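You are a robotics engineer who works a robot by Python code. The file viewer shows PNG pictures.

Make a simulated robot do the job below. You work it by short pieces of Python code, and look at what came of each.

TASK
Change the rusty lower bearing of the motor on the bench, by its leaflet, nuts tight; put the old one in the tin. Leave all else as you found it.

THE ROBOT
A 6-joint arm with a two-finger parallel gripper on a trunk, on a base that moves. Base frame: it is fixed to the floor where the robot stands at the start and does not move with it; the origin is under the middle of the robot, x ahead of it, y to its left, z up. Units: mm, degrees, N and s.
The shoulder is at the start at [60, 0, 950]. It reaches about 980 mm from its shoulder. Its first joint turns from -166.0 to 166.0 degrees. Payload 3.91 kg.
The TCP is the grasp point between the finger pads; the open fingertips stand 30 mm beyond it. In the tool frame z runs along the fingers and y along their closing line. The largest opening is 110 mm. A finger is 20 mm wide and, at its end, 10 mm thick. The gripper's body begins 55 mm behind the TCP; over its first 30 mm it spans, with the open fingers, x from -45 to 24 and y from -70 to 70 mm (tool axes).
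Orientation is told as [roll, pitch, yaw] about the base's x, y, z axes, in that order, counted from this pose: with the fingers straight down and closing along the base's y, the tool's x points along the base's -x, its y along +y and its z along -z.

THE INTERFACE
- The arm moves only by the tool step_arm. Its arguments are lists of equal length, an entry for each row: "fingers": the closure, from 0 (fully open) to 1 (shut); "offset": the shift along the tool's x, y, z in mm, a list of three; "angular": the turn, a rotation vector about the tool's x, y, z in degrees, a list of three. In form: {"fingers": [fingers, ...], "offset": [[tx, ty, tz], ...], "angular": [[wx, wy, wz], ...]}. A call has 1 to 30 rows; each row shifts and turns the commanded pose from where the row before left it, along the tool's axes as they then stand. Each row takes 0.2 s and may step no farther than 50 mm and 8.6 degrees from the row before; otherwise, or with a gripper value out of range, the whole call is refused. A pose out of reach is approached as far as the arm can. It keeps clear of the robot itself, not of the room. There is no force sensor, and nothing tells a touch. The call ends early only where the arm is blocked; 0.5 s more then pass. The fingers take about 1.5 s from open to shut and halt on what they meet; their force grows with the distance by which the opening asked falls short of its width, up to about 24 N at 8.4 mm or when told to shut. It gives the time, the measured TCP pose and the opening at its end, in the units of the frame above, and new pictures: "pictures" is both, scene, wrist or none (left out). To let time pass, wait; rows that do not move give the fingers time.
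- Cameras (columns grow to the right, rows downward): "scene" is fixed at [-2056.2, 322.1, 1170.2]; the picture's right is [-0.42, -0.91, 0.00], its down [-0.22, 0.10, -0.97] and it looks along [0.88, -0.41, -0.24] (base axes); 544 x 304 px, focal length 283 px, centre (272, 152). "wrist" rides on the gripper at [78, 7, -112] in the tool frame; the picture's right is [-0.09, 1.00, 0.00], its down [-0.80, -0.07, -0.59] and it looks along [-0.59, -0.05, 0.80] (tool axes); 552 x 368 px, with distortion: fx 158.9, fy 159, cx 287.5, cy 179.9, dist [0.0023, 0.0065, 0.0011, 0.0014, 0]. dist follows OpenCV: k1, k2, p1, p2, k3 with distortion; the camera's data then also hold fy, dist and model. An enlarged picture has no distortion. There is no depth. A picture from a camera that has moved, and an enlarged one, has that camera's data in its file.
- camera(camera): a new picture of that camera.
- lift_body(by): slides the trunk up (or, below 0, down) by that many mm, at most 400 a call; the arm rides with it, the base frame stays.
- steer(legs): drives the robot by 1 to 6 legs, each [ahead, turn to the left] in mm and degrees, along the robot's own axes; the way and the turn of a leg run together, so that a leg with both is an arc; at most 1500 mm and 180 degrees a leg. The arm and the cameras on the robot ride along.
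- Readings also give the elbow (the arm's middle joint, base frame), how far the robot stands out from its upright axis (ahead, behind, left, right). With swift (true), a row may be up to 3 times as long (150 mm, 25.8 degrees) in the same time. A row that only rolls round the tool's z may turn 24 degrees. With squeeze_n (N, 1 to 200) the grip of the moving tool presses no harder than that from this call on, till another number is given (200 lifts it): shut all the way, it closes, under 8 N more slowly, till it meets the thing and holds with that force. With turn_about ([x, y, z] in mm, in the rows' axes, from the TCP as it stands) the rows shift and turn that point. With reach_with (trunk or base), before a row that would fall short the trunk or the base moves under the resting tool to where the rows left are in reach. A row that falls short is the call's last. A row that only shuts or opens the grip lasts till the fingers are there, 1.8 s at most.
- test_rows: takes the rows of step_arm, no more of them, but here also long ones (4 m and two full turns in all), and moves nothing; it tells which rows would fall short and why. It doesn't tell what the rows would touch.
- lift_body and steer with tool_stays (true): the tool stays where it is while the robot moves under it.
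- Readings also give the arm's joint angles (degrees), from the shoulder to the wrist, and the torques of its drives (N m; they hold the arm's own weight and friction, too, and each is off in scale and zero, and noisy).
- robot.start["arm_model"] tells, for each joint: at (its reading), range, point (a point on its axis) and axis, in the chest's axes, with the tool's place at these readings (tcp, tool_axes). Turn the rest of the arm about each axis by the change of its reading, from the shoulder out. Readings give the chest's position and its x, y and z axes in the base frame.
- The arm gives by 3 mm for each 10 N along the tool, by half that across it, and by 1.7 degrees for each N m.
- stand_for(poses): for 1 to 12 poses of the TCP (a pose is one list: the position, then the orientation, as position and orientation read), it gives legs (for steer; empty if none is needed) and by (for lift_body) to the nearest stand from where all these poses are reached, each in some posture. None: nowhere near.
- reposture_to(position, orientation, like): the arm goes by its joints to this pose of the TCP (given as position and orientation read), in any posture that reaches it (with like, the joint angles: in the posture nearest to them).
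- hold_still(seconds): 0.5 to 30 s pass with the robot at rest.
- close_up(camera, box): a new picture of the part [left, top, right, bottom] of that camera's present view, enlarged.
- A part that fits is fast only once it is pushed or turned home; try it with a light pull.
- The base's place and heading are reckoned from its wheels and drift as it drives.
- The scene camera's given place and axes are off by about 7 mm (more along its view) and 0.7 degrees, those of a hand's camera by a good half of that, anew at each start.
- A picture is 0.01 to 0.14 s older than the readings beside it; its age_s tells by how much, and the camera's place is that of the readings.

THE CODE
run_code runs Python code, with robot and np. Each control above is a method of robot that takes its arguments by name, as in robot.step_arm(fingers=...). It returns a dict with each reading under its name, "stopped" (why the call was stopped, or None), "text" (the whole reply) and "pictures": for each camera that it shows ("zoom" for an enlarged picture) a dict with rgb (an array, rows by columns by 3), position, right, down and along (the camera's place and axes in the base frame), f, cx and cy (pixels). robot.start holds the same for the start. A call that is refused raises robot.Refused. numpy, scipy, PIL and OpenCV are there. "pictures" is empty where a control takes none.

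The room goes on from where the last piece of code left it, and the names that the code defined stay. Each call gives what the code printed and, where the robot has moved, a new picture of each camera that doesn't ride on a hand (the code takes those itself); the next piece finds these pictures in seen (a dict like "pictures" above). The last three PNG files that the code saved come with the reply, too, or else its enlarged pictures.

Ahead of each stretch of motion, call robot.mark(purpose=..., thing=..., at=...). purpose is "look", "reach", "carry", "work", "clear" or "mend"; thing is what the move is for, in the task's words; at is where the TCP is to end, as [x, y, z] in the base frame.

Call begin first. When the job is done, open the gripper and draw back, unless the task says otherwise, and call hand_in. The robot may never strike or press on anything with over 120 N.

Request:
begin()

```text
The code runs in /workdir/runs/start0.
clock: 0.0
position: [279.4, 326.7, 1013.6]
orientation: [0.0, -0.1, 0.1]
opening: 109.8
joint angles: [-55.9, 0.9, 0.0, 115.4, 0.0, 63.7, 55.9]
joint torques: [-0.79, -10.49, 0.12, -9.52, -0.11, -0.05, 0.09]
elbow: [86.9, 36.4, 1351.1]
trunk travel left (down, up): [-375.0, 235.0]
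robot x, y, heading: [0.2, -0.2, -0.2]
stands out: [335.0, 260.0, 395.0, 263.0]
chest position: [0.1, 0.4, 949.5]
chest axes: [[1.0, 0.0, 0.0], [0.0, 1.0, -0.0001], [0.0, 0.0001, 1.0]]
at 0 s; pictures: scene
```

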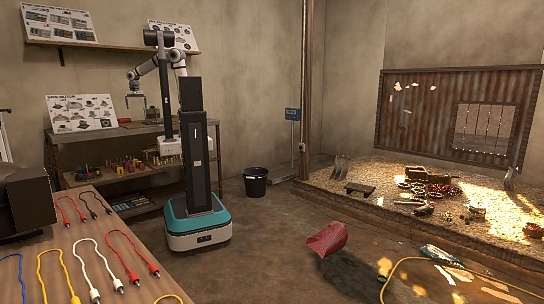

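```python
from PIL import Image
import json
print({k:v for k,v in robot.start.items() if k not in('pictures',)})
def save(p,name,scale=1):
    im=Image.fromarray(p['rgb'])
    if scale!=1: im=im.resize((int(im.width*scale),int(im.height*scale)),Image.LANCZOS)
    im.save(name)
r=robot.camera(camera='wrist'); w0=r['pictures']['wrist']; save(w0,'w0.png',2)
print({k:v for k,v in w0.items() if k!='rgb'})
r=robot.close_up(camera='scene',box=[30,70,220,210]); save(r['pictures']['zoom'],'z1.png')
print({k:v for k,v in r['pictures']['zoom'].items() if k!='rgb'}, r['pictures']['zoom']['rgb'].shape)
r=robot.close_up(camera='scene',box=[35,85,125,140]); save(r['pictures']['zoom'],'z2.png')
```

```text
{'stopped': None, 'text': 'clock: 0.0\nposition: [279.4, 326.7, 1013.6]\norientation: [0.0, -0.1, 0.1]\nopening: 109.8\njoint angles: [-55.9, 0.9, 0.0, 115.4, 0.0, 63.7, 55.9]\njoint torques: [-0.79, -10.49, 0.12, -9.52, -0.11, -0.05, 0.09]\nelbow: [86.9, 36.4, 1351.1]\ntrunk travel left (down, up): [-375.0, 235.0]\nrobot x, y, heading: [0.2, -0.2, -0.2]\nstands out: [335.0, 260.0, 395.0, 263.0]\nchest position: [0.1, 0.4, 949.5]\nchest axes: [[1.0, 0.0, 0.0], [0.0, 1.0, -0.0001], [0.0, 0.0001, 1.0]]', 'clock': 0.0, 'position': [279.4, 326.7, 1013.6], 'orientation': [0.0, -0.1, 0.1], 'opening': 109.8, 'joint angles': [-55.9, 0.9, 0.0, 115.4, 0.0, 63.7, 55.9], 'joint torques': [-0.79, -10.49, 0.12, -9.52, -0.11, -0.05, 0.09], 'elbow': [86.9, 36.4, 1351.1], 'trunk travel left (down, up)': [-375.0, 235.0], 'robot x, y, heading': [0.2, -0.2, -0.2], 'stands out': [335.0, 260.0, 395.0, 263.0], 'chest position': [0.1, 0.4, 949.5], 'chest axes': [[1.0, 0.0, 0.0], [0.0, 1.0, -0.0001], [0.0, 0.0001, 1.0]], 'arm_model': {'at': [-55.89, 0.95, 0.0, 115.36, -0.01, 63.68, 55.91], 'range': [[-164.0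, 164.0], [-84.0, 118.0], [0.0, 0.0], [2.0, 147.0], [-164.0, 164.0], [-115.0, 115.0], [-172.0, 172.0]], 'point': [[60.0, 0.0, -159.8], [60.0, -0.1, 0.2], [61.1, 1.6, 120.1], [84.9, 36.7, 399.5], [153.8, 138.4, 380.9], [280.3, 325.2, 269.4], [280.3, 325.2, 199.4]], 'axis': [[0.0, 0.0001, -1.0], [-0.828, 0.5608, 0.0], [0.0, 0.0, 0.0], [-0.828, 0.5608, 0.0], [0.5027, 0.7422, -0.4432], [-0.828, 0.5607, -0.0002], [0.0002, 0.0, -1.0]], 'slides': [False, False, False, False, False, False, False], 'tcp': [280.3, 325.2, 64.4], 'tool_axes': [[-1.0, 0.0002, -0.0002], [0.0002, 1.0, 0.0], [0.0002, 0.0, -1.0]]}}
{'position': array([ 202.5,  331.8, 1125.3]), 'right': array([ 8.93e-02,  9.96e-01, -3.00e-04]), 'down': array([ 0.8006, -0.0716,  0.5949]), 'along': array([ 0.5926, -0.0533, -0.8038]), 'f': 158.9, 'cx': 287.5, 'cy': 179.9, 'fy': 159.0, 'dist': array([0.0023, 0.0065, 0.0011, 0.0014, 0.    ]), 'model': 'radial', 'age_s': 0.041}
{'position': array([-2056.2,   322.1,  1170.2]), 'right': array([-0.4223, -0.9065,  0.    ]), 'down': array([-0.2161,  0.1007, -0.9712]), 'along': array([ 0.8803, -0.4101, -0.2384]), 'f': 614.7, 'cx': 590.6, 'cy': 178.1, 'age_s': 0.038} (304, 544, 3)
at 0 s; pictures: w0.png, z1.png, z2.png
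```

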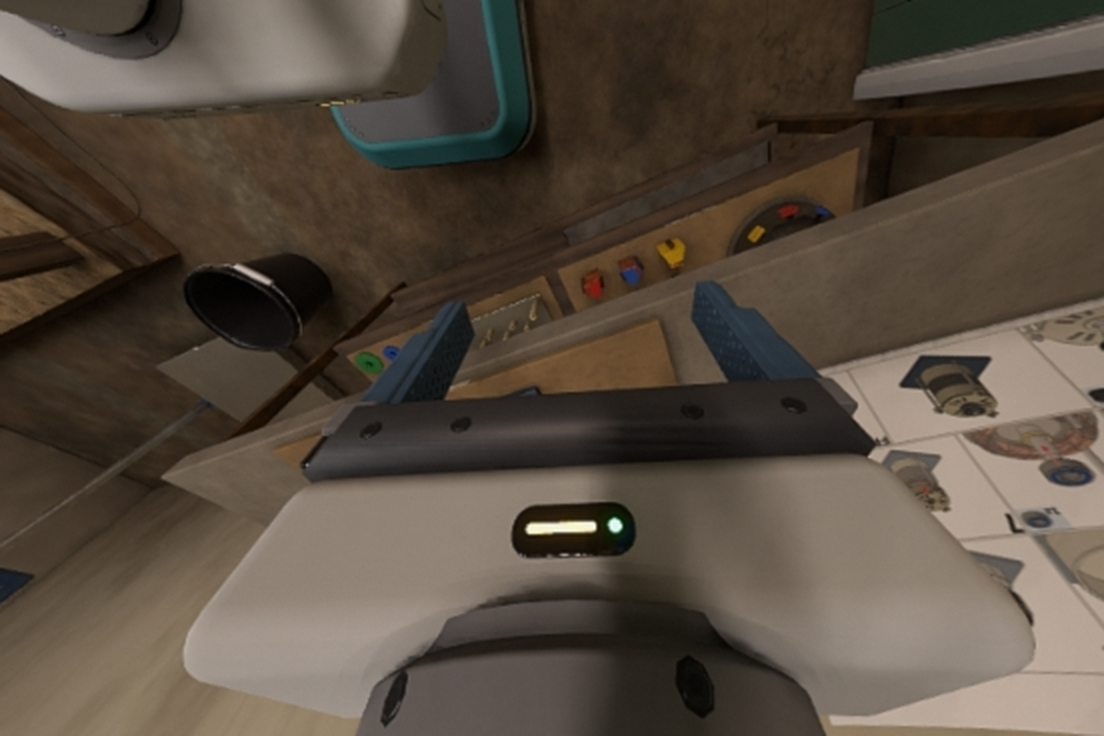

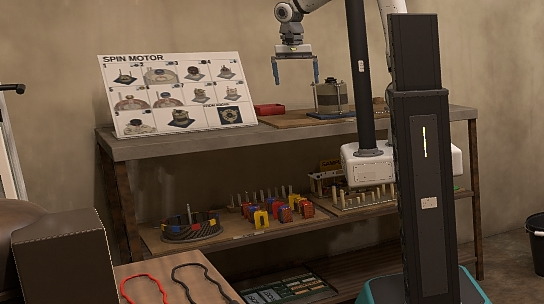

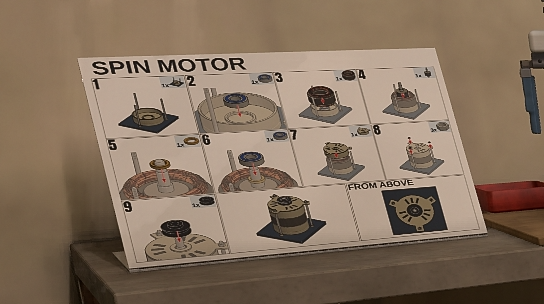

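```python
def zoom(cam,box,name,scale=2):
    r=robot.close_up(camera=cam,box=box); p=r['pictures']['zoom']; save(p,name,scale); return p
a=zoom('scene',[45,94,85,118],'z1.png')
a=zoom('scene',[78,92,118,116],'z2.png')
a=zoom('scene',[50,110,120,134],'z3.png')
```

```text
at 0 s; pictures: z1.png, z2.png, z3.png
```

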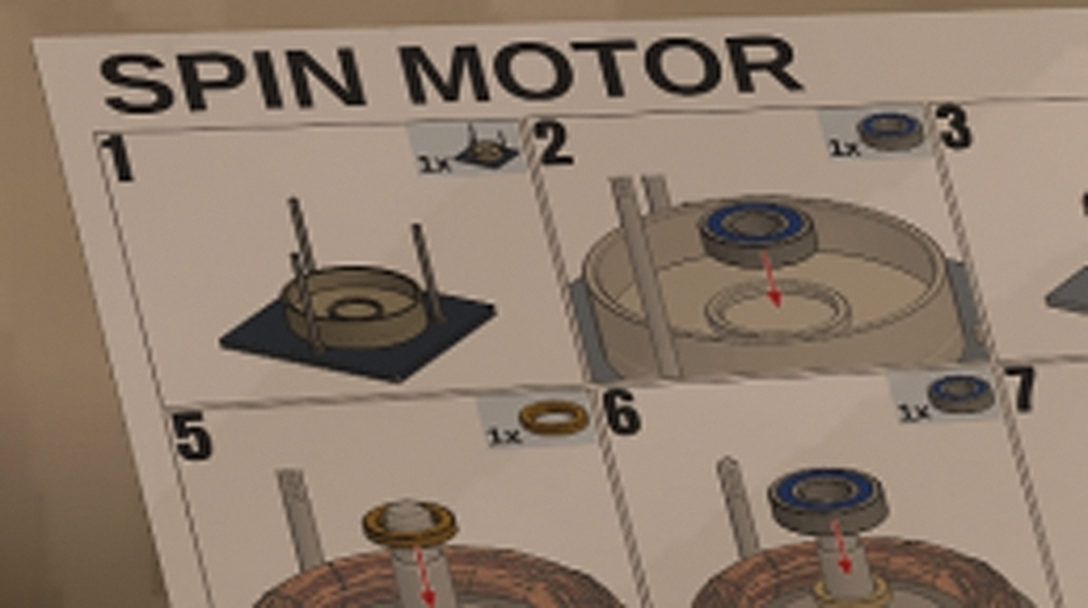

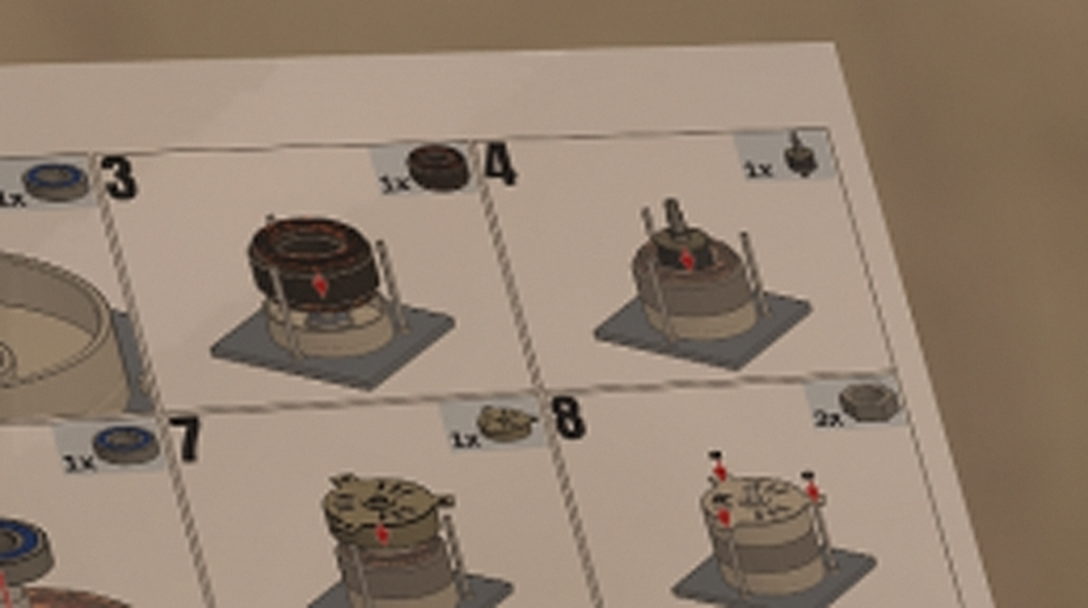

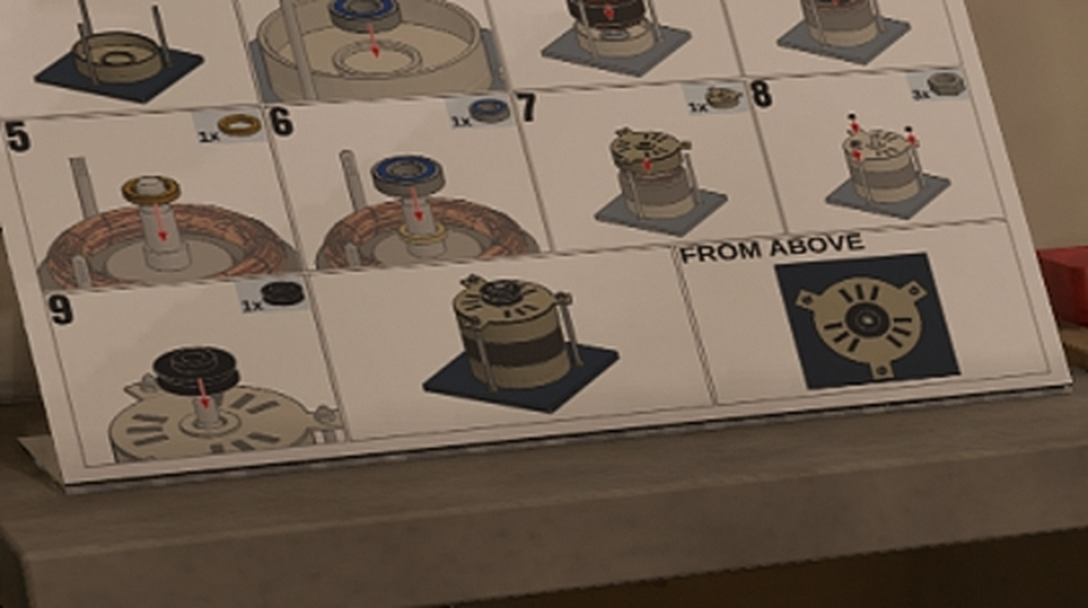

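```python
a=zoom('scene',[110,90,200,140],'z1.png')
a=zoom('scene',[135,98,175,128],'z2.png')
a=zoom('scene',[10,0,210,70],'z3.png')
```

```text
at 0 s; pictures: z1.png, z2.png, z3.png
```

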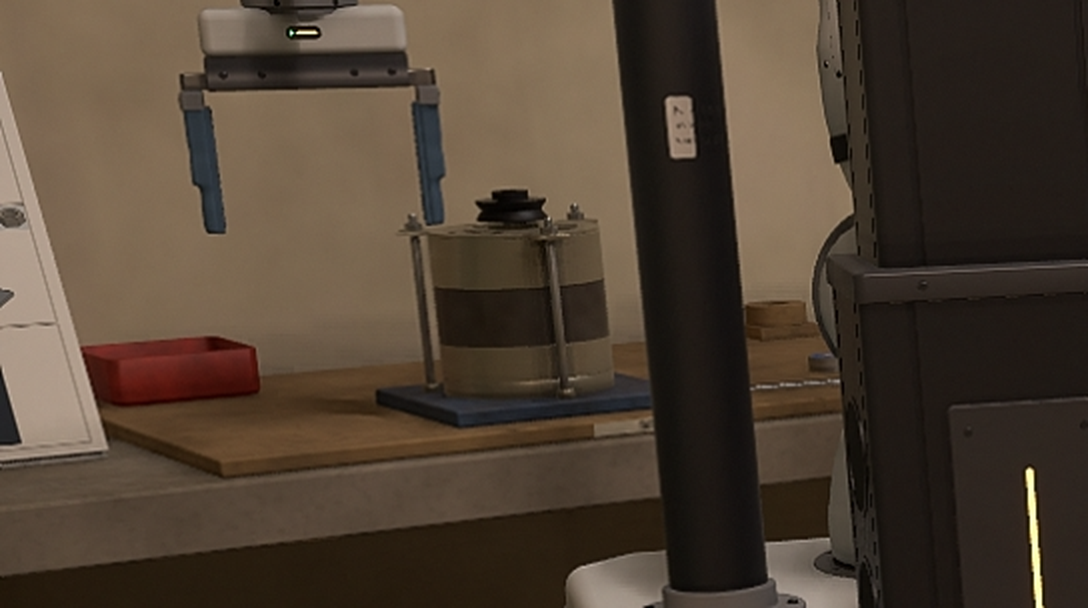

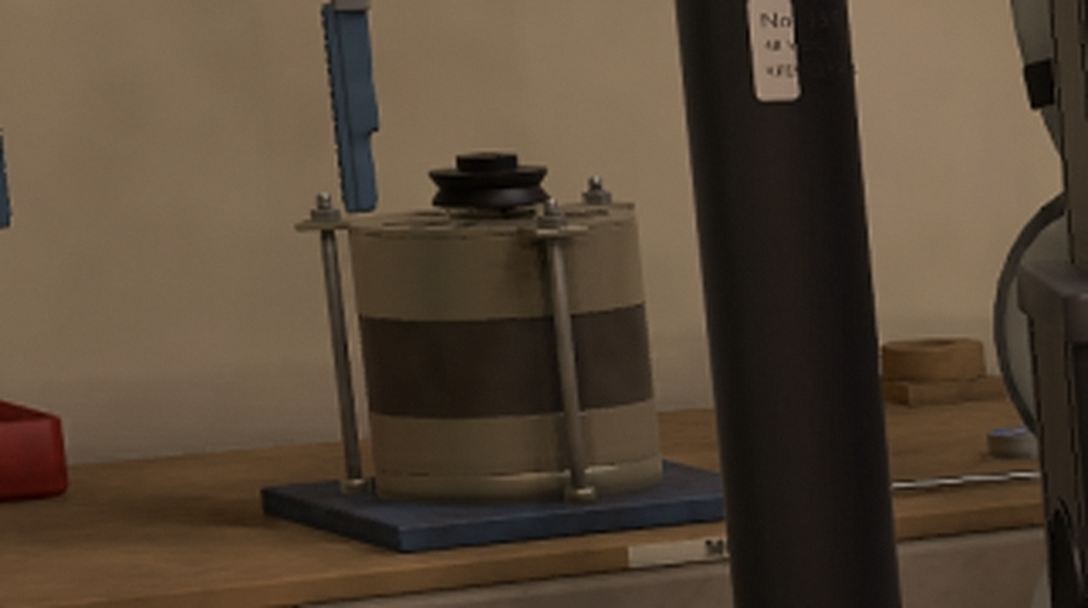

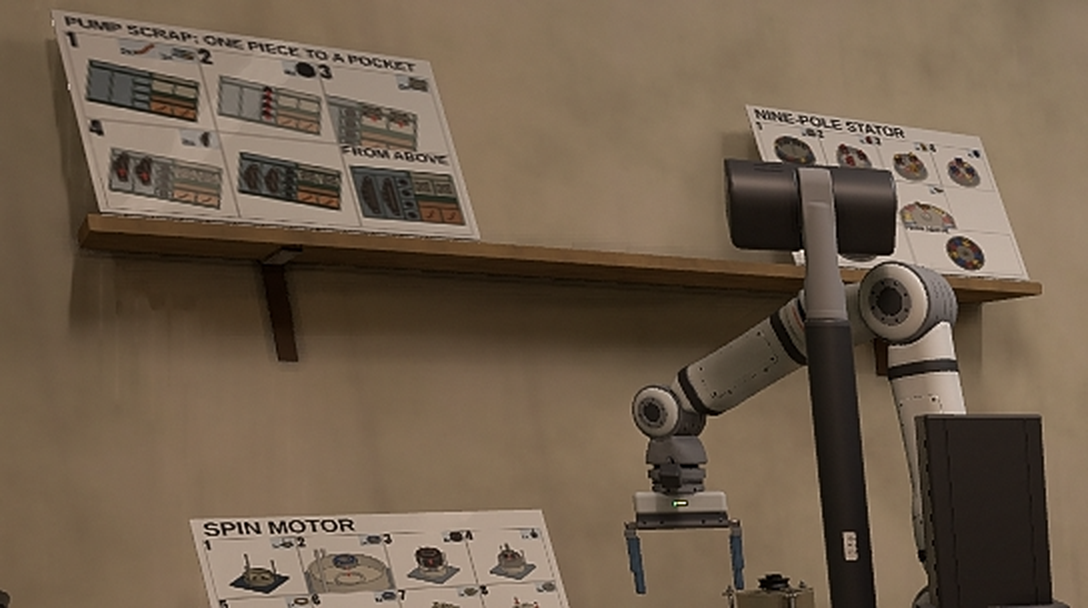

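```python
import cv2
from scipy.spatial.transform import Rotation as Rot
np.set_printoptions(precision=1,suppress=True)
def ray(p,u,v):
    if 'dist' in p and p['dist'] is not None:
        K=np.array([[p['f'],0,p['cx']],[0,p.get('fy',p['f']),p['cy']],[0,0,1]])
        x,y=cv2.undistortPoints(np.array([[[u,v]]],float),K,np.array(p['dist'],float))[0,0]
    else:
        x=(u-p['cx'])/p['f']; y=(v-p['cy'])/p.get('fy',p['f'])
    d=np.array(p['along'])+x*np.array(p['right'])+y*np.array(p['down'])
    return np.array(p['position'],float),d/np.linalg.norm(d)
def onz(p,u,v,z):
    o,d=ray(p,u,v); return o+d*(z-o[2])/d[2]
def tri(*rays):
    A=np.zeros((3,3));b=np.zeros(3)
    for o,d in rays:
        M=np.eye(3)-np.outer(d,d);A+=M;b+=M@o
    x=np.linalg.solve(A,b)
    return x,[round(float(np.linalg.norm(np.cross(x-o,d))),1) for o,d in rays]
def proj(p,X):
    X=np.atleast_2d(X)-np.array(p['position'])
    c=np.stack([X@np.array(p['right']),X@np.array(p['down']),X@np.array(p['along'])],1)
    if 'dist' in p and p['dist'] is not None:
        K=np.array([[p['f'],0,p['cx']],[0,p.get('fy',p['f']),p['cy']],[0,0,1]])
        return cv2.projectPoints(c,np.zeros(3),np.zeros(3),K,np.array(p['dist'],float))[0][:,0]
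    return np.stack([p['cx']+p['f']*c[:,0]/c[:,2],p['cy']+p.get('fy',p['f'])*c[:,1]/c[:,2]],1)
s1=zoom('scene',[110,90,200,140],'z1.png')
wz=zoom('wrist',[200,130,380,220],'z2.png')
print({k:v for k,v in wz.items() if k!='rgb'},wz['rgb'].shape)
X,e=tri(ray(w0,330,160),ray(s1,111,231)); print('board corner',X,e)
zb=X[2]
for n,(u,v) in dict(edgeR=(165,478),edgeL=(1104,122),edgeM=(600,315),boardR=(272,452)).items(): print(n,onz(w0,u/2,v/2,zb-8))
for n,(u,v) in dict(plateL=(378,402),plateN=(459,426),tinL=(112,404),tinR=(259,394),stand=(760,340),bear=(825,372)).items(): print(n,onz(s1,u/2,v/2,zb))
print('tcp in scene',proj(s1,[279.4,326.7,1013.6-30])*2,proj(s1,[279.4,326.7+60,1013.6-30])*2,proj(s1,[279.4,326.7-60,1013.6-30])*2)
```

```text
{'position': array([ 202.5,  331.8, 1125.3]), 'right': array([ 0.1,  1. , -0. ]), 'down': array([ 0.8, -0.1,  0.6]), 'along': array([ 0.6, -0.1, -0.8]), 'f': 488.1, 'cx': 269.0, 'cy': 201.2, 'age_s': 0.041} (372, 552, 3)
board corner [377.9 409.8 827.6] [2.8, 2.8]
edgeR [ 602.7 -365.2  819.6]
edgeL [244.3 719.  819.6]
edgeM [370.2 343.9 819.6]
boardR [ 558.9 -160.4  819.6]
plateL [642.7 317.7 827.6]
plateN [489.9 269.3 827.6]
tinL [711.8 490.5 827.6]
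tinR [725.4 395.9 827.6]
stand [911.2  27.2 827.6]
bear [678.9   5.  827.6]
tcp in scene [[343.1 224.4]] [[234.2 228.1]] [[449.5 220.8]]
at 0 s; pictures: z1.png, z2.png
```

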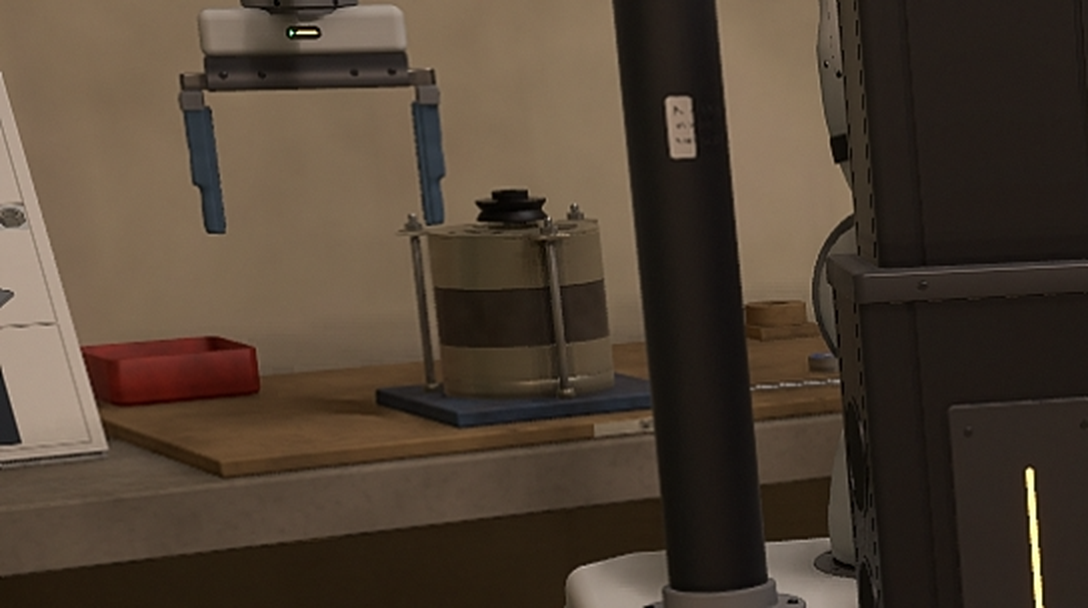

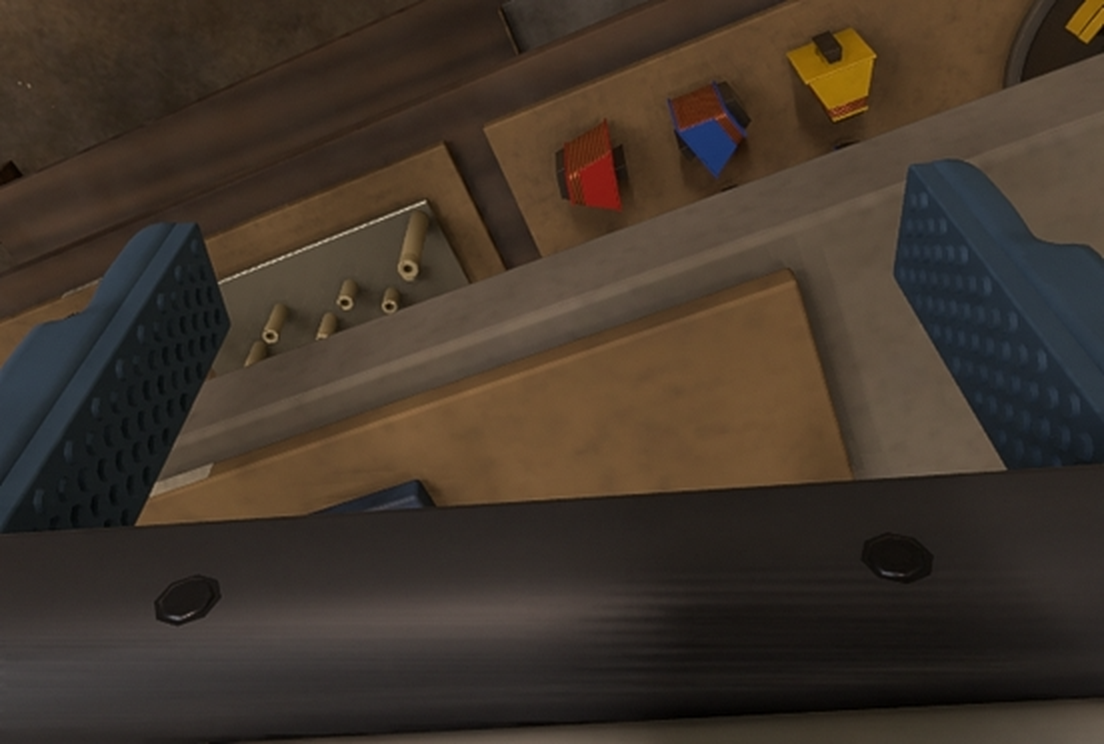

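```python
import time
R0=np.diag([-1.,1,-1])
def Rof(o): return Rot.from_euler('xyz',o,degrees=True).as_matrix()@R0
def oof(R): return Rot.from_matrix(R@R0.T).as_euler('xyz',degrees=True)
S=dict(p=np.array(robot.start['position'],float),R=Rof([0,0,0]),f=0.0,last=robot.start)
def fopen(w): return float(np.clip(1-w/110.,0,1))
def plan(wps,step=40,astep=8,p=None,R=None,f=None):
    """wps: list of (pos, orient or R, finger or None[, step])"""
    p=S['p'].copy() if p is None else p; R=S['R'].copy() if R is None else R; f=S['f'] if f is None else f
    F=[];O=[];A=[]
    for w in wps:
        q=p if w[0] is None else np.array(w[0],float)
        Rq=R if w[1] is None else (np.array(w[1]) if np.shape(w[1])==(3,3) else Rof(w[1]))
        fq=f if w[2] is None else w[2]
        st=w[3] if len(w)>3 else step
        rv=Rot.from_matrix(R.T@Rq).as_rotvec(degrees=True)
        d=np.linalg.norm(q-p)
        a=astep
        if d<1e-6 and np.linalg.norm(rv[:2])<1e-6: a=max(astep,w[4] if len(w)>4 else 20)
        n=max(1,int(np.ceil(d/st-1e-9)),int(np.ceil(np.linalg.norm(rv)/a-1e-9)))
        dp=(q-p)/n; dR=Rot.from_rotvec(rv/n,degrees=True).as_matrix(); f0=f
        for i in range(n):
            O.append((R.T@dp).tolist());A.append((rv/n).tolist());F.append(float(f0+(fq-f0)*(i+1)/n))
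            R=R@dR
        p=q.copy();R=Rq.copy();f=fq
    return F,O,A,p,R,f
def show(r):
    print('t',r['clock'],'pos',r['position'],'ori',r['orientation'],'open',r['opening'],'stopped',r['stopped'],'| err',np.array(r['position'])-S['p'],'\n  q',r['joint angles'],'tq',r['joint torques'])
def go(wps,step=40,astep=8,pics=None,quiet=False,**kw):
    F,O,A,p,R,f=plan(wps,step,astep)
    for i in range(0,len(F),30):
        a=dict(fingers=F[i:i+30],offset=O[i:i+30],angular=A[i:i+30],**kw)
        if pics and i+30>=len(F): a['pictures']=pics
        r=robot.step_arm(**a)
        S['last']=r
        if r['stopped']:
            print('STOPPED',r['text']); S['p']=np.array(r['position'],float);S['R']=Rof(r['orientation']);S['f']=F[min(i+29,len(F)-1)]
            raise RuntimeError('stopped')
    S['p'],S['R'],S['f']=p,R,f
    if not quiet: show(r)
    return r
def test(wps,**k):
    F,O,A,p,R,f=plan(wps,step=500,astep=45)
    print(robot.test_rows(fingers=F,offset=O,angular=A)['text'])
X,e=tri(ray(wz,209,241),ray(s1,(459+17)/2,(413-4)/2)); print('plate corner',X,e)
X,e=tri(ray(wz,396,137),ray(s1,(222+17)/2,(462-4)/2)); print('board corner',X,e)
print(onz(s1,(378+17)/2,(390-4)/2,X[2]+10))
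test([([570,200,1110],[0,0,18],None)])
```

```text
plate corner [444.1 261.3 843.9] [2.7, 2.7]
board corner [372.7 402.9 831. ] [0.6, 0.6]
[621.4 305.6 841. ]
every row is in reach
at 0 s; pictures: scene
```

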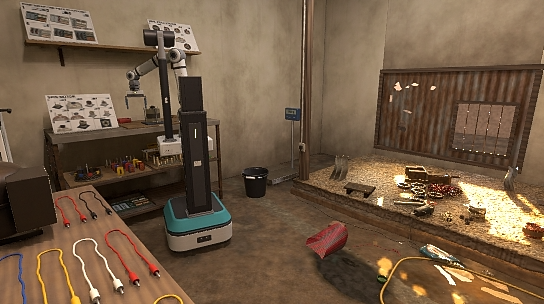

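```python
robot.mark(purpose='reach',thing='pulley of the motor',at=[575,203,1120])
r=go([([575,203,1120],[0,0,18],0.0)],step=40,pics='wrist')
w1=r['pictures']['wrist']; save(w1,'w1.png',2)
z1=zoom('wrist',[200,40,380,190],'z1.png')
z2=zoom('wrist',[60,60,260,200],'z2.png')
```

```text
t 2.4 pos [577.0, 204.0, 1117.0] ori [0.0, 0.0, 18.0] open 109.8 stopped None | err [ 2.  1. -3.] 
  q [-21.6, 21.9, 0.0, 71.5, 0.0, 86.6, 3.5] tq [-0.2, -18.81, 0.19, -10.35, -0.1, -0.06, 0.09]
at 2 s; pictures: scene, w1.png, z1.png, z2.png
```

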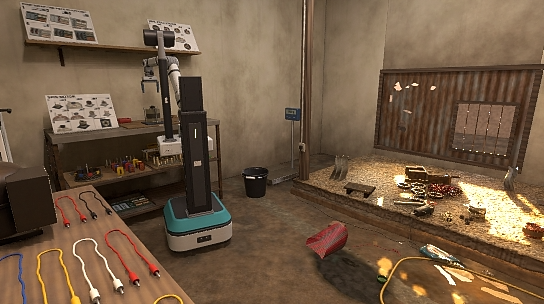

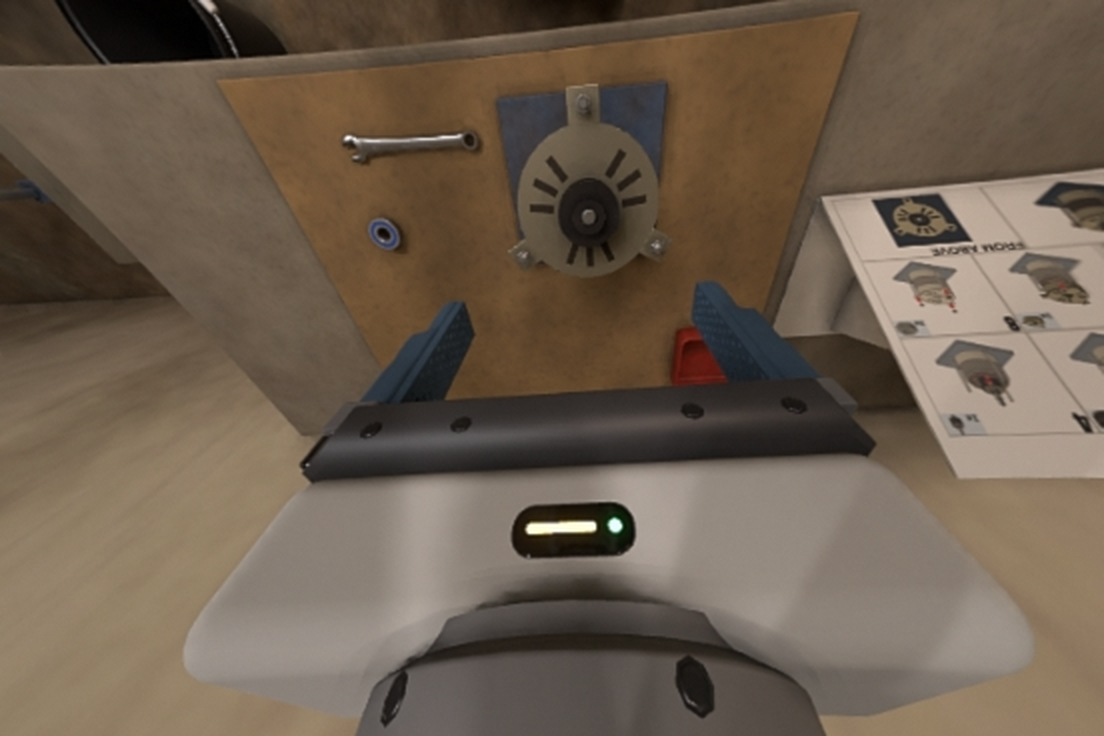

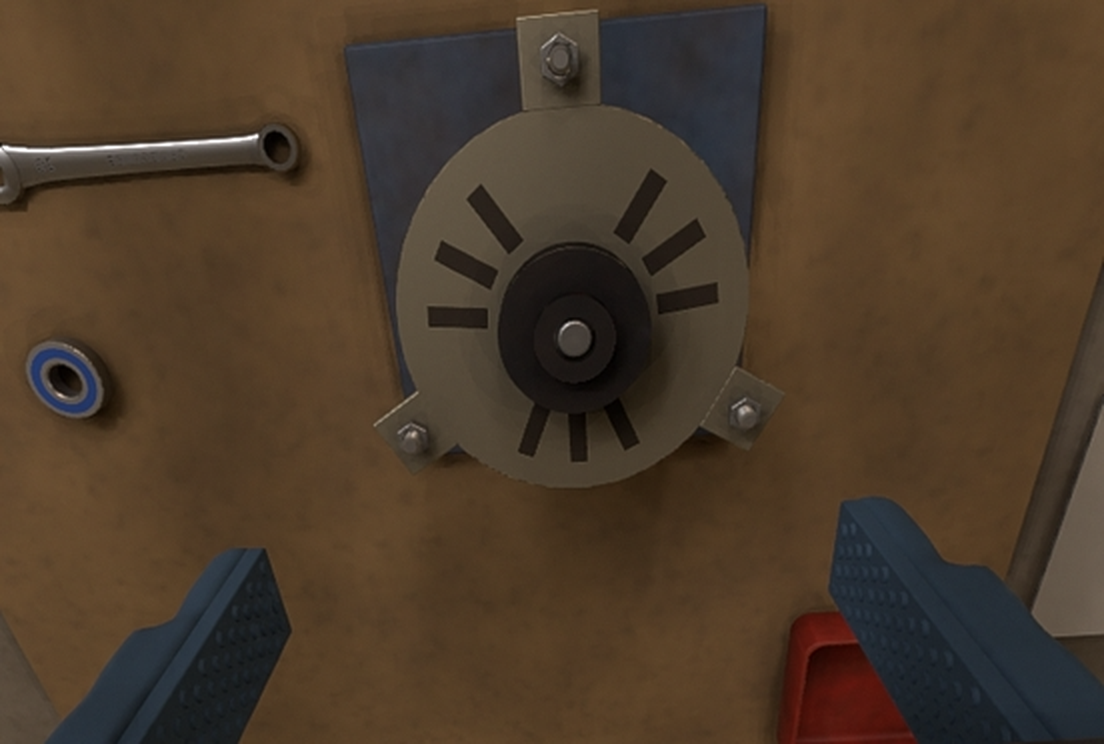

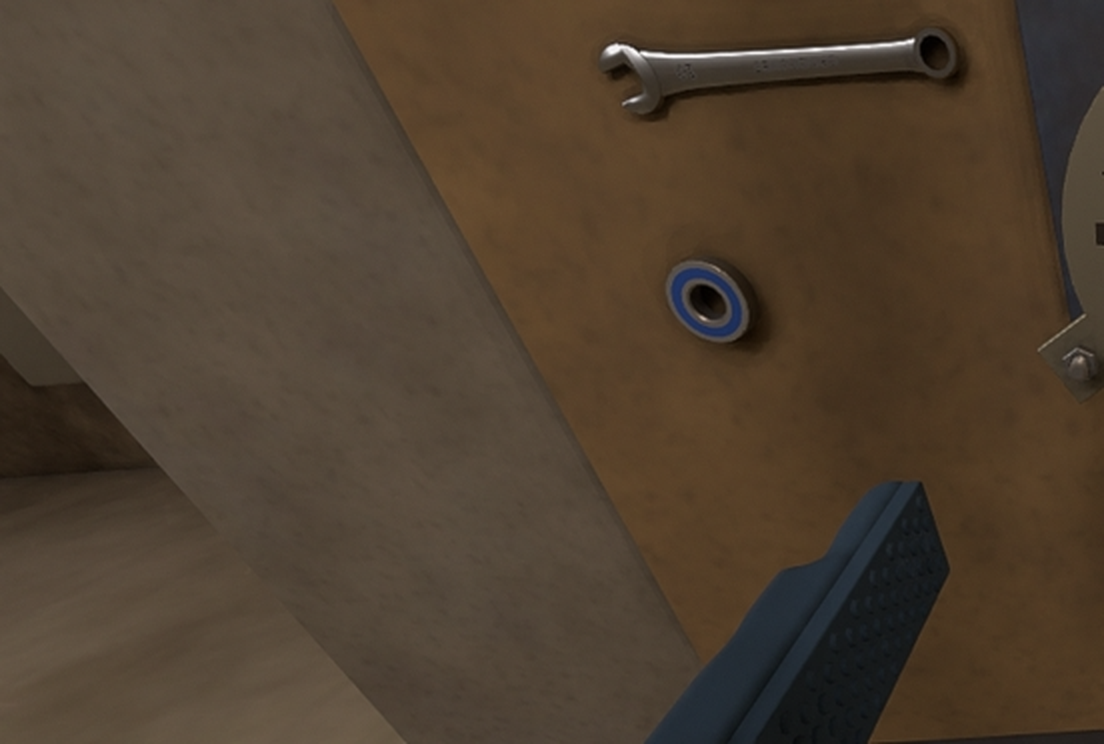

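```python
z3=zoom('wrist',[165,50,250,100],'z1.png')
z4=zoom('wrist',[250,95,340,145],'z2.png')
z5=zoom('wrist',[265,35,320,75],'z3.png')
print(z3['f'],z4['f'],z5['f'])
```

```text
1035.6 974.6 1493.2
at 2 s; pictures: z1.png, z2.png, z3.png
```

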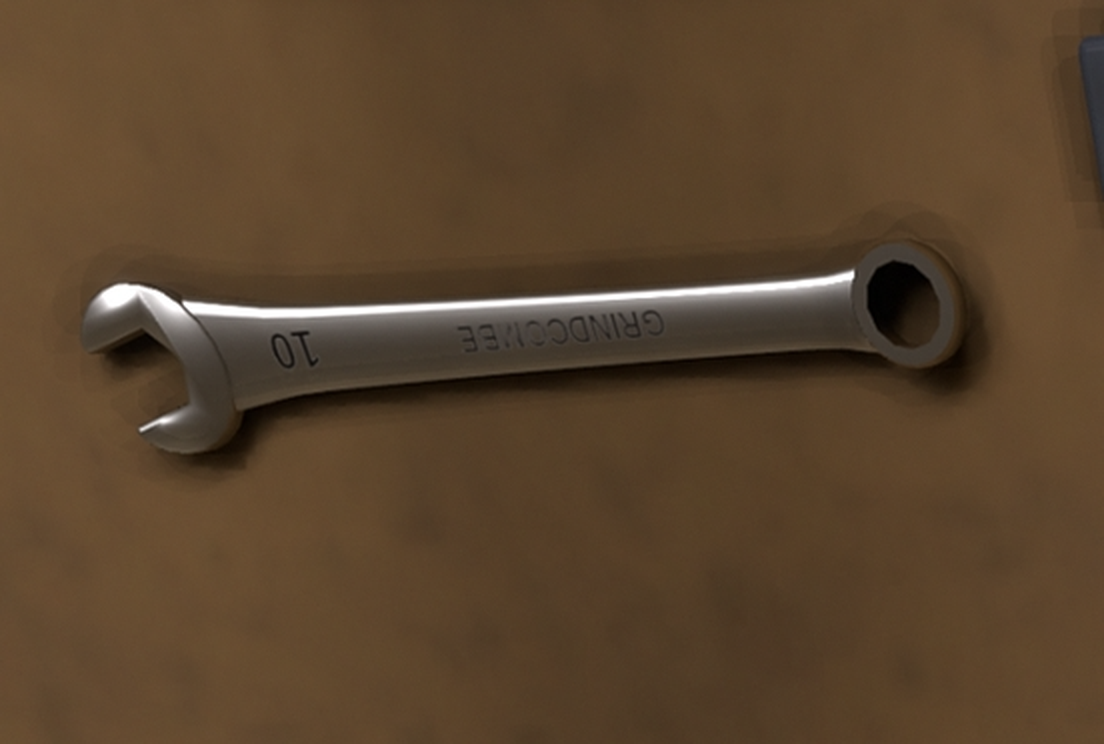

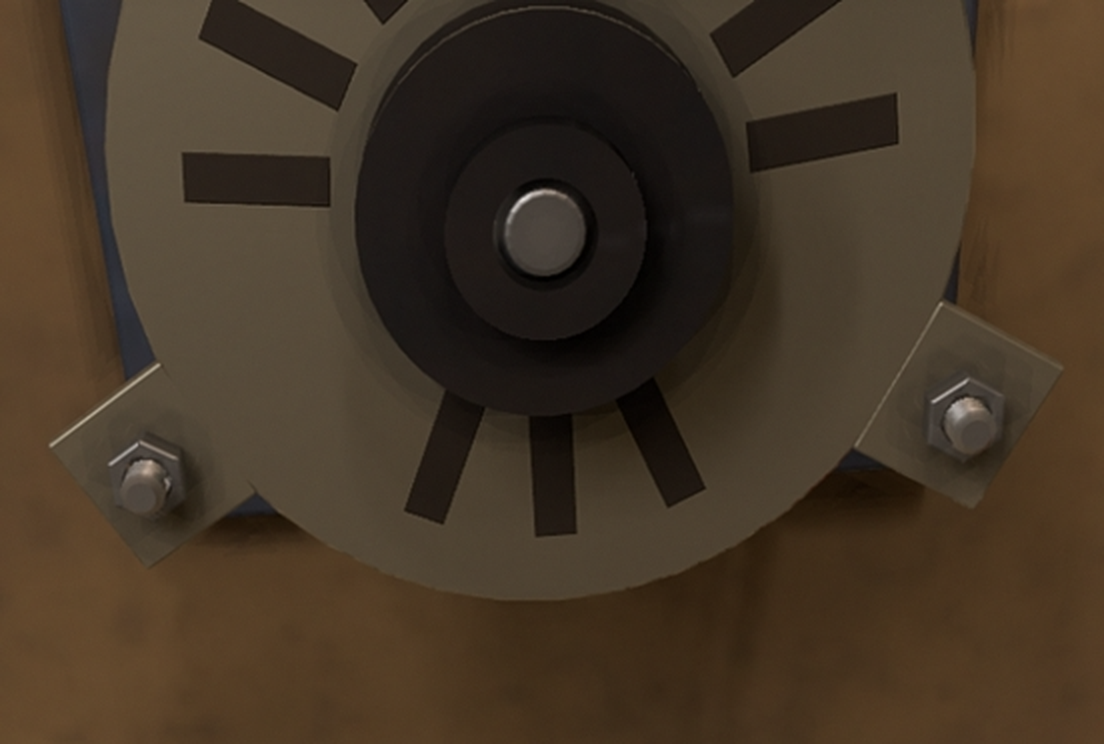

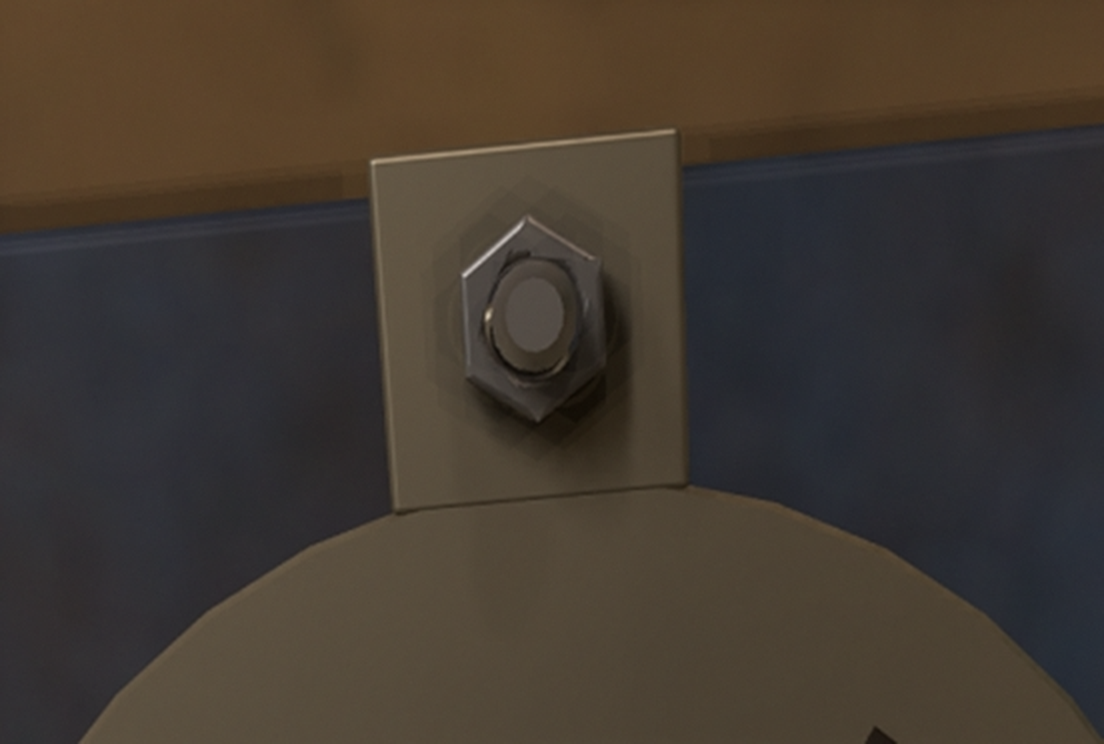

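```python
s2=zoom('scene',[138,101,168,126],'z1.png')
s3=zoom('scene',[135,70,175,115],'z2.png')
z6=zoom('wrist',[400,80,552,240],'z3.png')
print(s2['f'],s3['f'])
```

```text
3442.4 1912.5
at 2 s; pictures: z1.png, z2.png, z3.png
```

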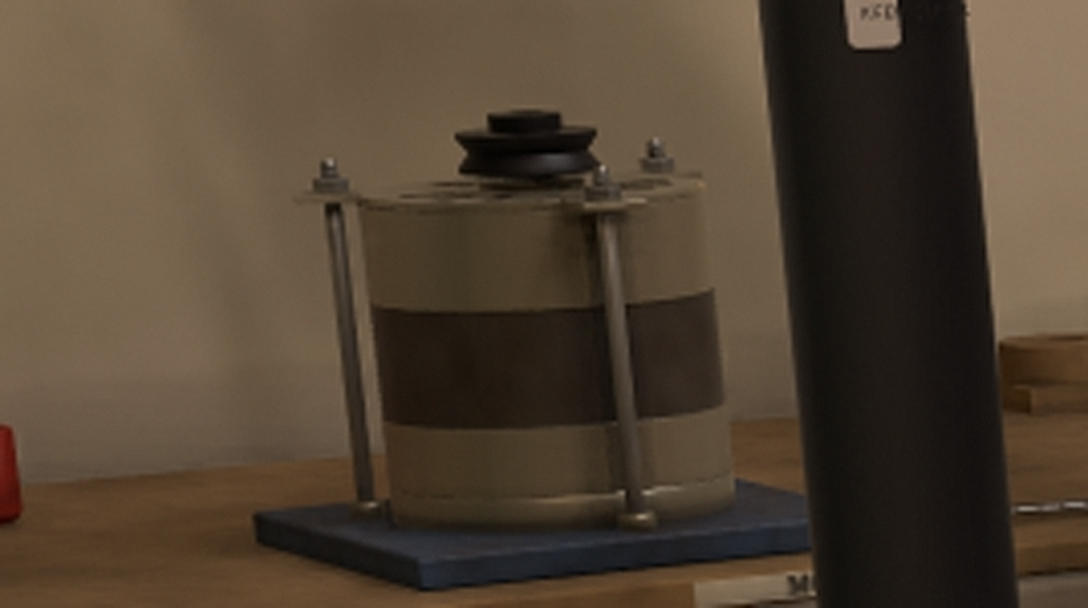

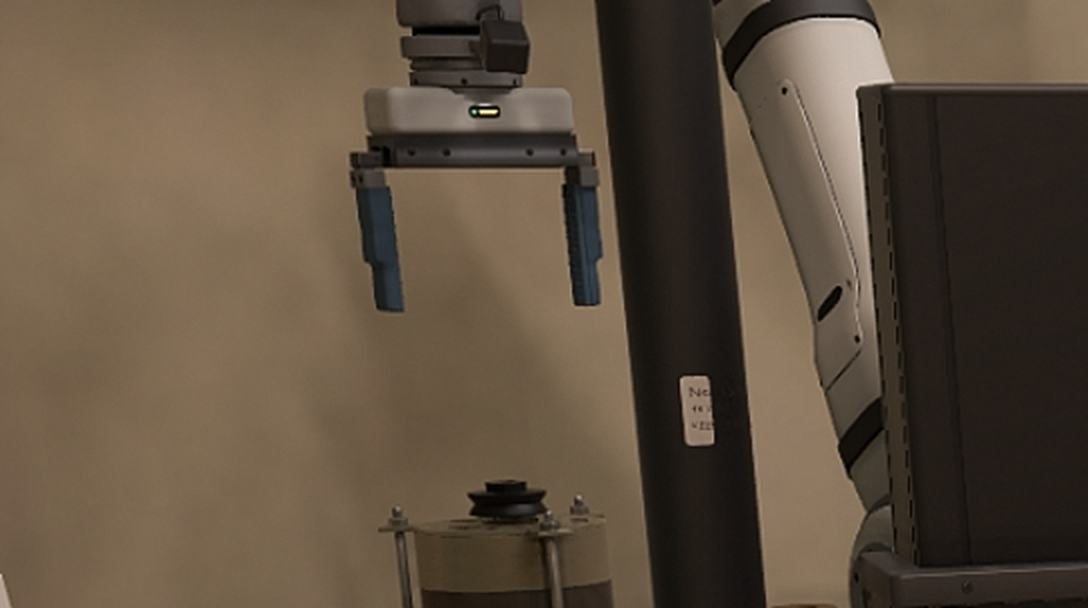

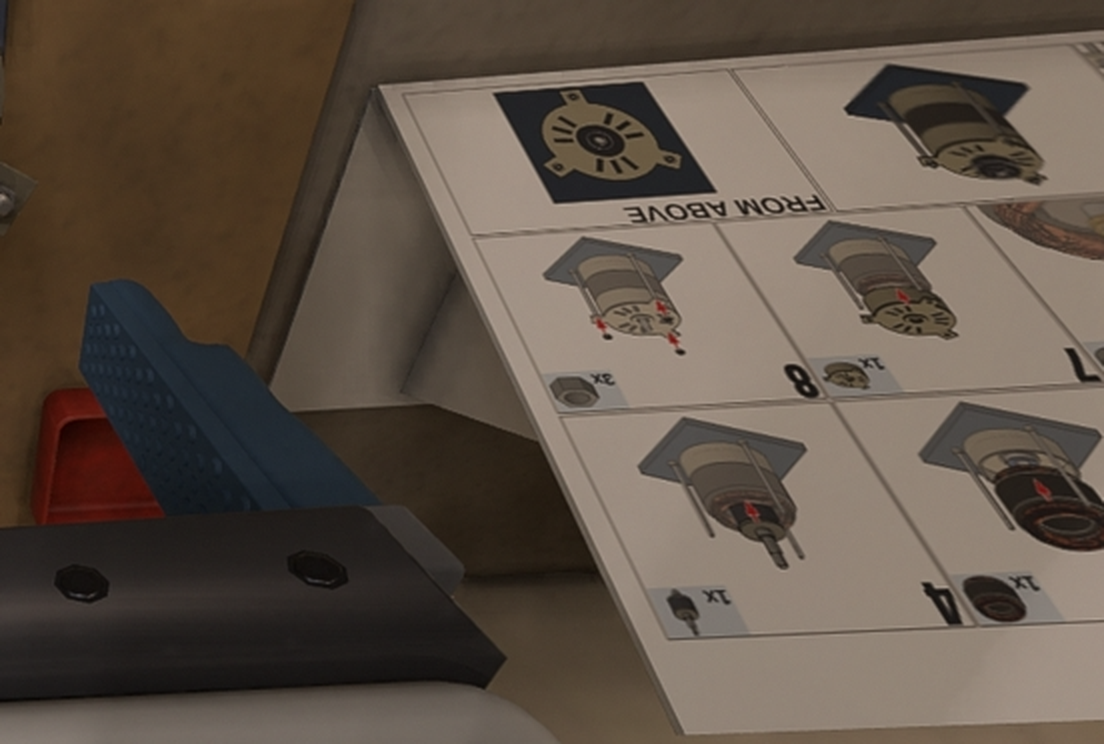

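```python
def tool2base(r,X):
    return np.array(r['position'])+np.atleast_2d(X)@Rof(r['orientation']).T
r1=S['last']
tips=tool2base(r1,[[0,60,30],[0,-60,30]])
obs=np.array([[389,311],[587,305]])/2
print(proj(s3,tips)*2)
tips0=tool2base(robot.start,[[0,60,30],[0,-60,30]]); obs0=np.array([[215.5,233],[433.5,224]])/2
from scipy.optimize import least_squares
def scorr(p,x):
    Rm=Rot.from_rotvec(x[:3],degrees=True).as_matrix(); q=dict(p)
    for k in('right','down','along'): q[k]=Rm@np.array(p[k])
    q['position']=np.array(p['position'])+x[3:6]; return q
def res(x): return np.r_[(proj(scorr(s3,x),tips)-obs).ravel()*2,(proj(scorr(s1,x),tips0)-obs0).ravel()*2,x[:3]/0.7,x[3:]/7]
sx=least_squares(res,np.zeros(6)).x; print(np.round(sx,2).tolist(),res(sx))
s2c=scorr(s2,sx)
pts={'studNear':((z5,535,315),(603,167)),'studL':((z4,968,431),(329,159)),'studR':((z4,142,492),(656,139)),'hubtop':((z4,546,231),(524,114)),
 'plateNL':((z1,765,6),(419,560)),'earL_out':((z4,1063,367),(294,196))}
for k,((p,u,v),(a,b)) in pts.items(): print(k,tri(ray(p,u/2,v/2),ray(s2c,a/2,b/2)))
print('board corner',tri(ray(w1,859/2,12/2),ray(wz,396,137)),'plate corner',tri(ray(z1,765/2,6/2),ray(wz,209,241)))
print('finger corners pred',proj(z1,tool2base(r1,[[10,-55,30],[-10,-55,30],[10,55,30],[-10,55,30]]))*2)
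```

```text
[[415.1 308.7]
 [609.5 304.1]]
[0.61, -0.04, -0.51, 4.82, 8.69, -0.1] [ 2.   0.3 -0.9 -0.4  0.2  0.4 -1.5 -0.3  0.9 -0.1 -0.7  0.7  1.2 -0. ]
studNear (array([490.5, 187.8, 967.3]), [0.3, 0.3])
studL (array([566.2, 269.8, 968. ]), [0.5, 0.5])
studR (array([599.1, 163.2, 967.5]), [0.4, 0.4])
hubtop (array([552. , 207.4, 981.6]), [0.0, 0.0])
plateNL (array([453.2, 259.6, 843. ]), [0.3, 0.3])
earL_out (array([558. , 282.6, 956.7]), [0.2, 0.2])
board corner (array([375.4, 404.9, 826.8]), [0.2, 0.2]) plate corner (array([452.1, 261.4, 833.6]), [0.4, 0.4])
finger corners pred [[265.7 560.5]
 [293.1 644.8]
 [827.1 515.6]
 [814.8 606.1]]
at 2 s; pictures: none, as the robot has not moved
```

```python
from PIL import ImageDraw
TH=18.3
ea=np.array([np.cos(np.radians(TH)),np.sin(np.radians(TH)),0]); eb=np.array([-ea[1],ea[0],0])
C=np.array([552.,207,0])
def B(a,b,z): return C+a*ea+b*eb+np.array([0,0,z])
def toB(X): X=np.array(X)-C; return np.array([X@ea,X@eb,X[2]])
def ortho(p,z,a0,a1,b0,b1,res,name=None,grid=10):
    # picture: up = +a (into bench), left = +b
    aa=np.arange(a1,a0,-res); bb=np.arange(b1,b0,-res)
    A_,B_=np.meshgrid(aa,bb,indexing='ij')
    X=C+A_[...,None]*ea+B_[...,None]*eb+np.array([0,0,z])
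    uv=proj(p,X.reshape(-1,3)).reshape(A_.shape+(2,)).astype(np.float32)
    img=cv2.remap(p['rgb'],uv[...,0],uv[...,1],cv2.INTER_CUBIC)
    if name:
        im=Image.fromarray(np.clip(255*(img/255.)**0.75,0,255).astype(np.uint8)); d=ImageDraw.Draw(im,'RGBA')
        if grid:
            for a in np.arange(np.ceil(a0/grid)*grid,a1,grid):
                y=(a1-a)/res; d.line([0,y,im.width,y],fill=(0,255,255,50)); d.text((2,y),'%g'%a,fill=(255,255,0,255))
            for b in np.arange(np.ceil(b0/grid)*grid,b1,grid):
                x=(b1-b)/res; d.line([x,0,x,im.height],fill=(0,255,255,50)); d.text((x+2,2),'%g'%b,fill=(255,255,0,255))
        im.save(name)
    return img
zA=zoom('wrist',[100,0,440,200],'tmp.png')
ortho(zA,829,-150,350,-450,300,0.7,'o1.png',50)
ortho(z1,957,-85,85,-85,85,0.2,'o2.png',10);
import os; os.remove('tmp.png')
```

```text
at 2 s; pictures: o1.png, o2.png
```

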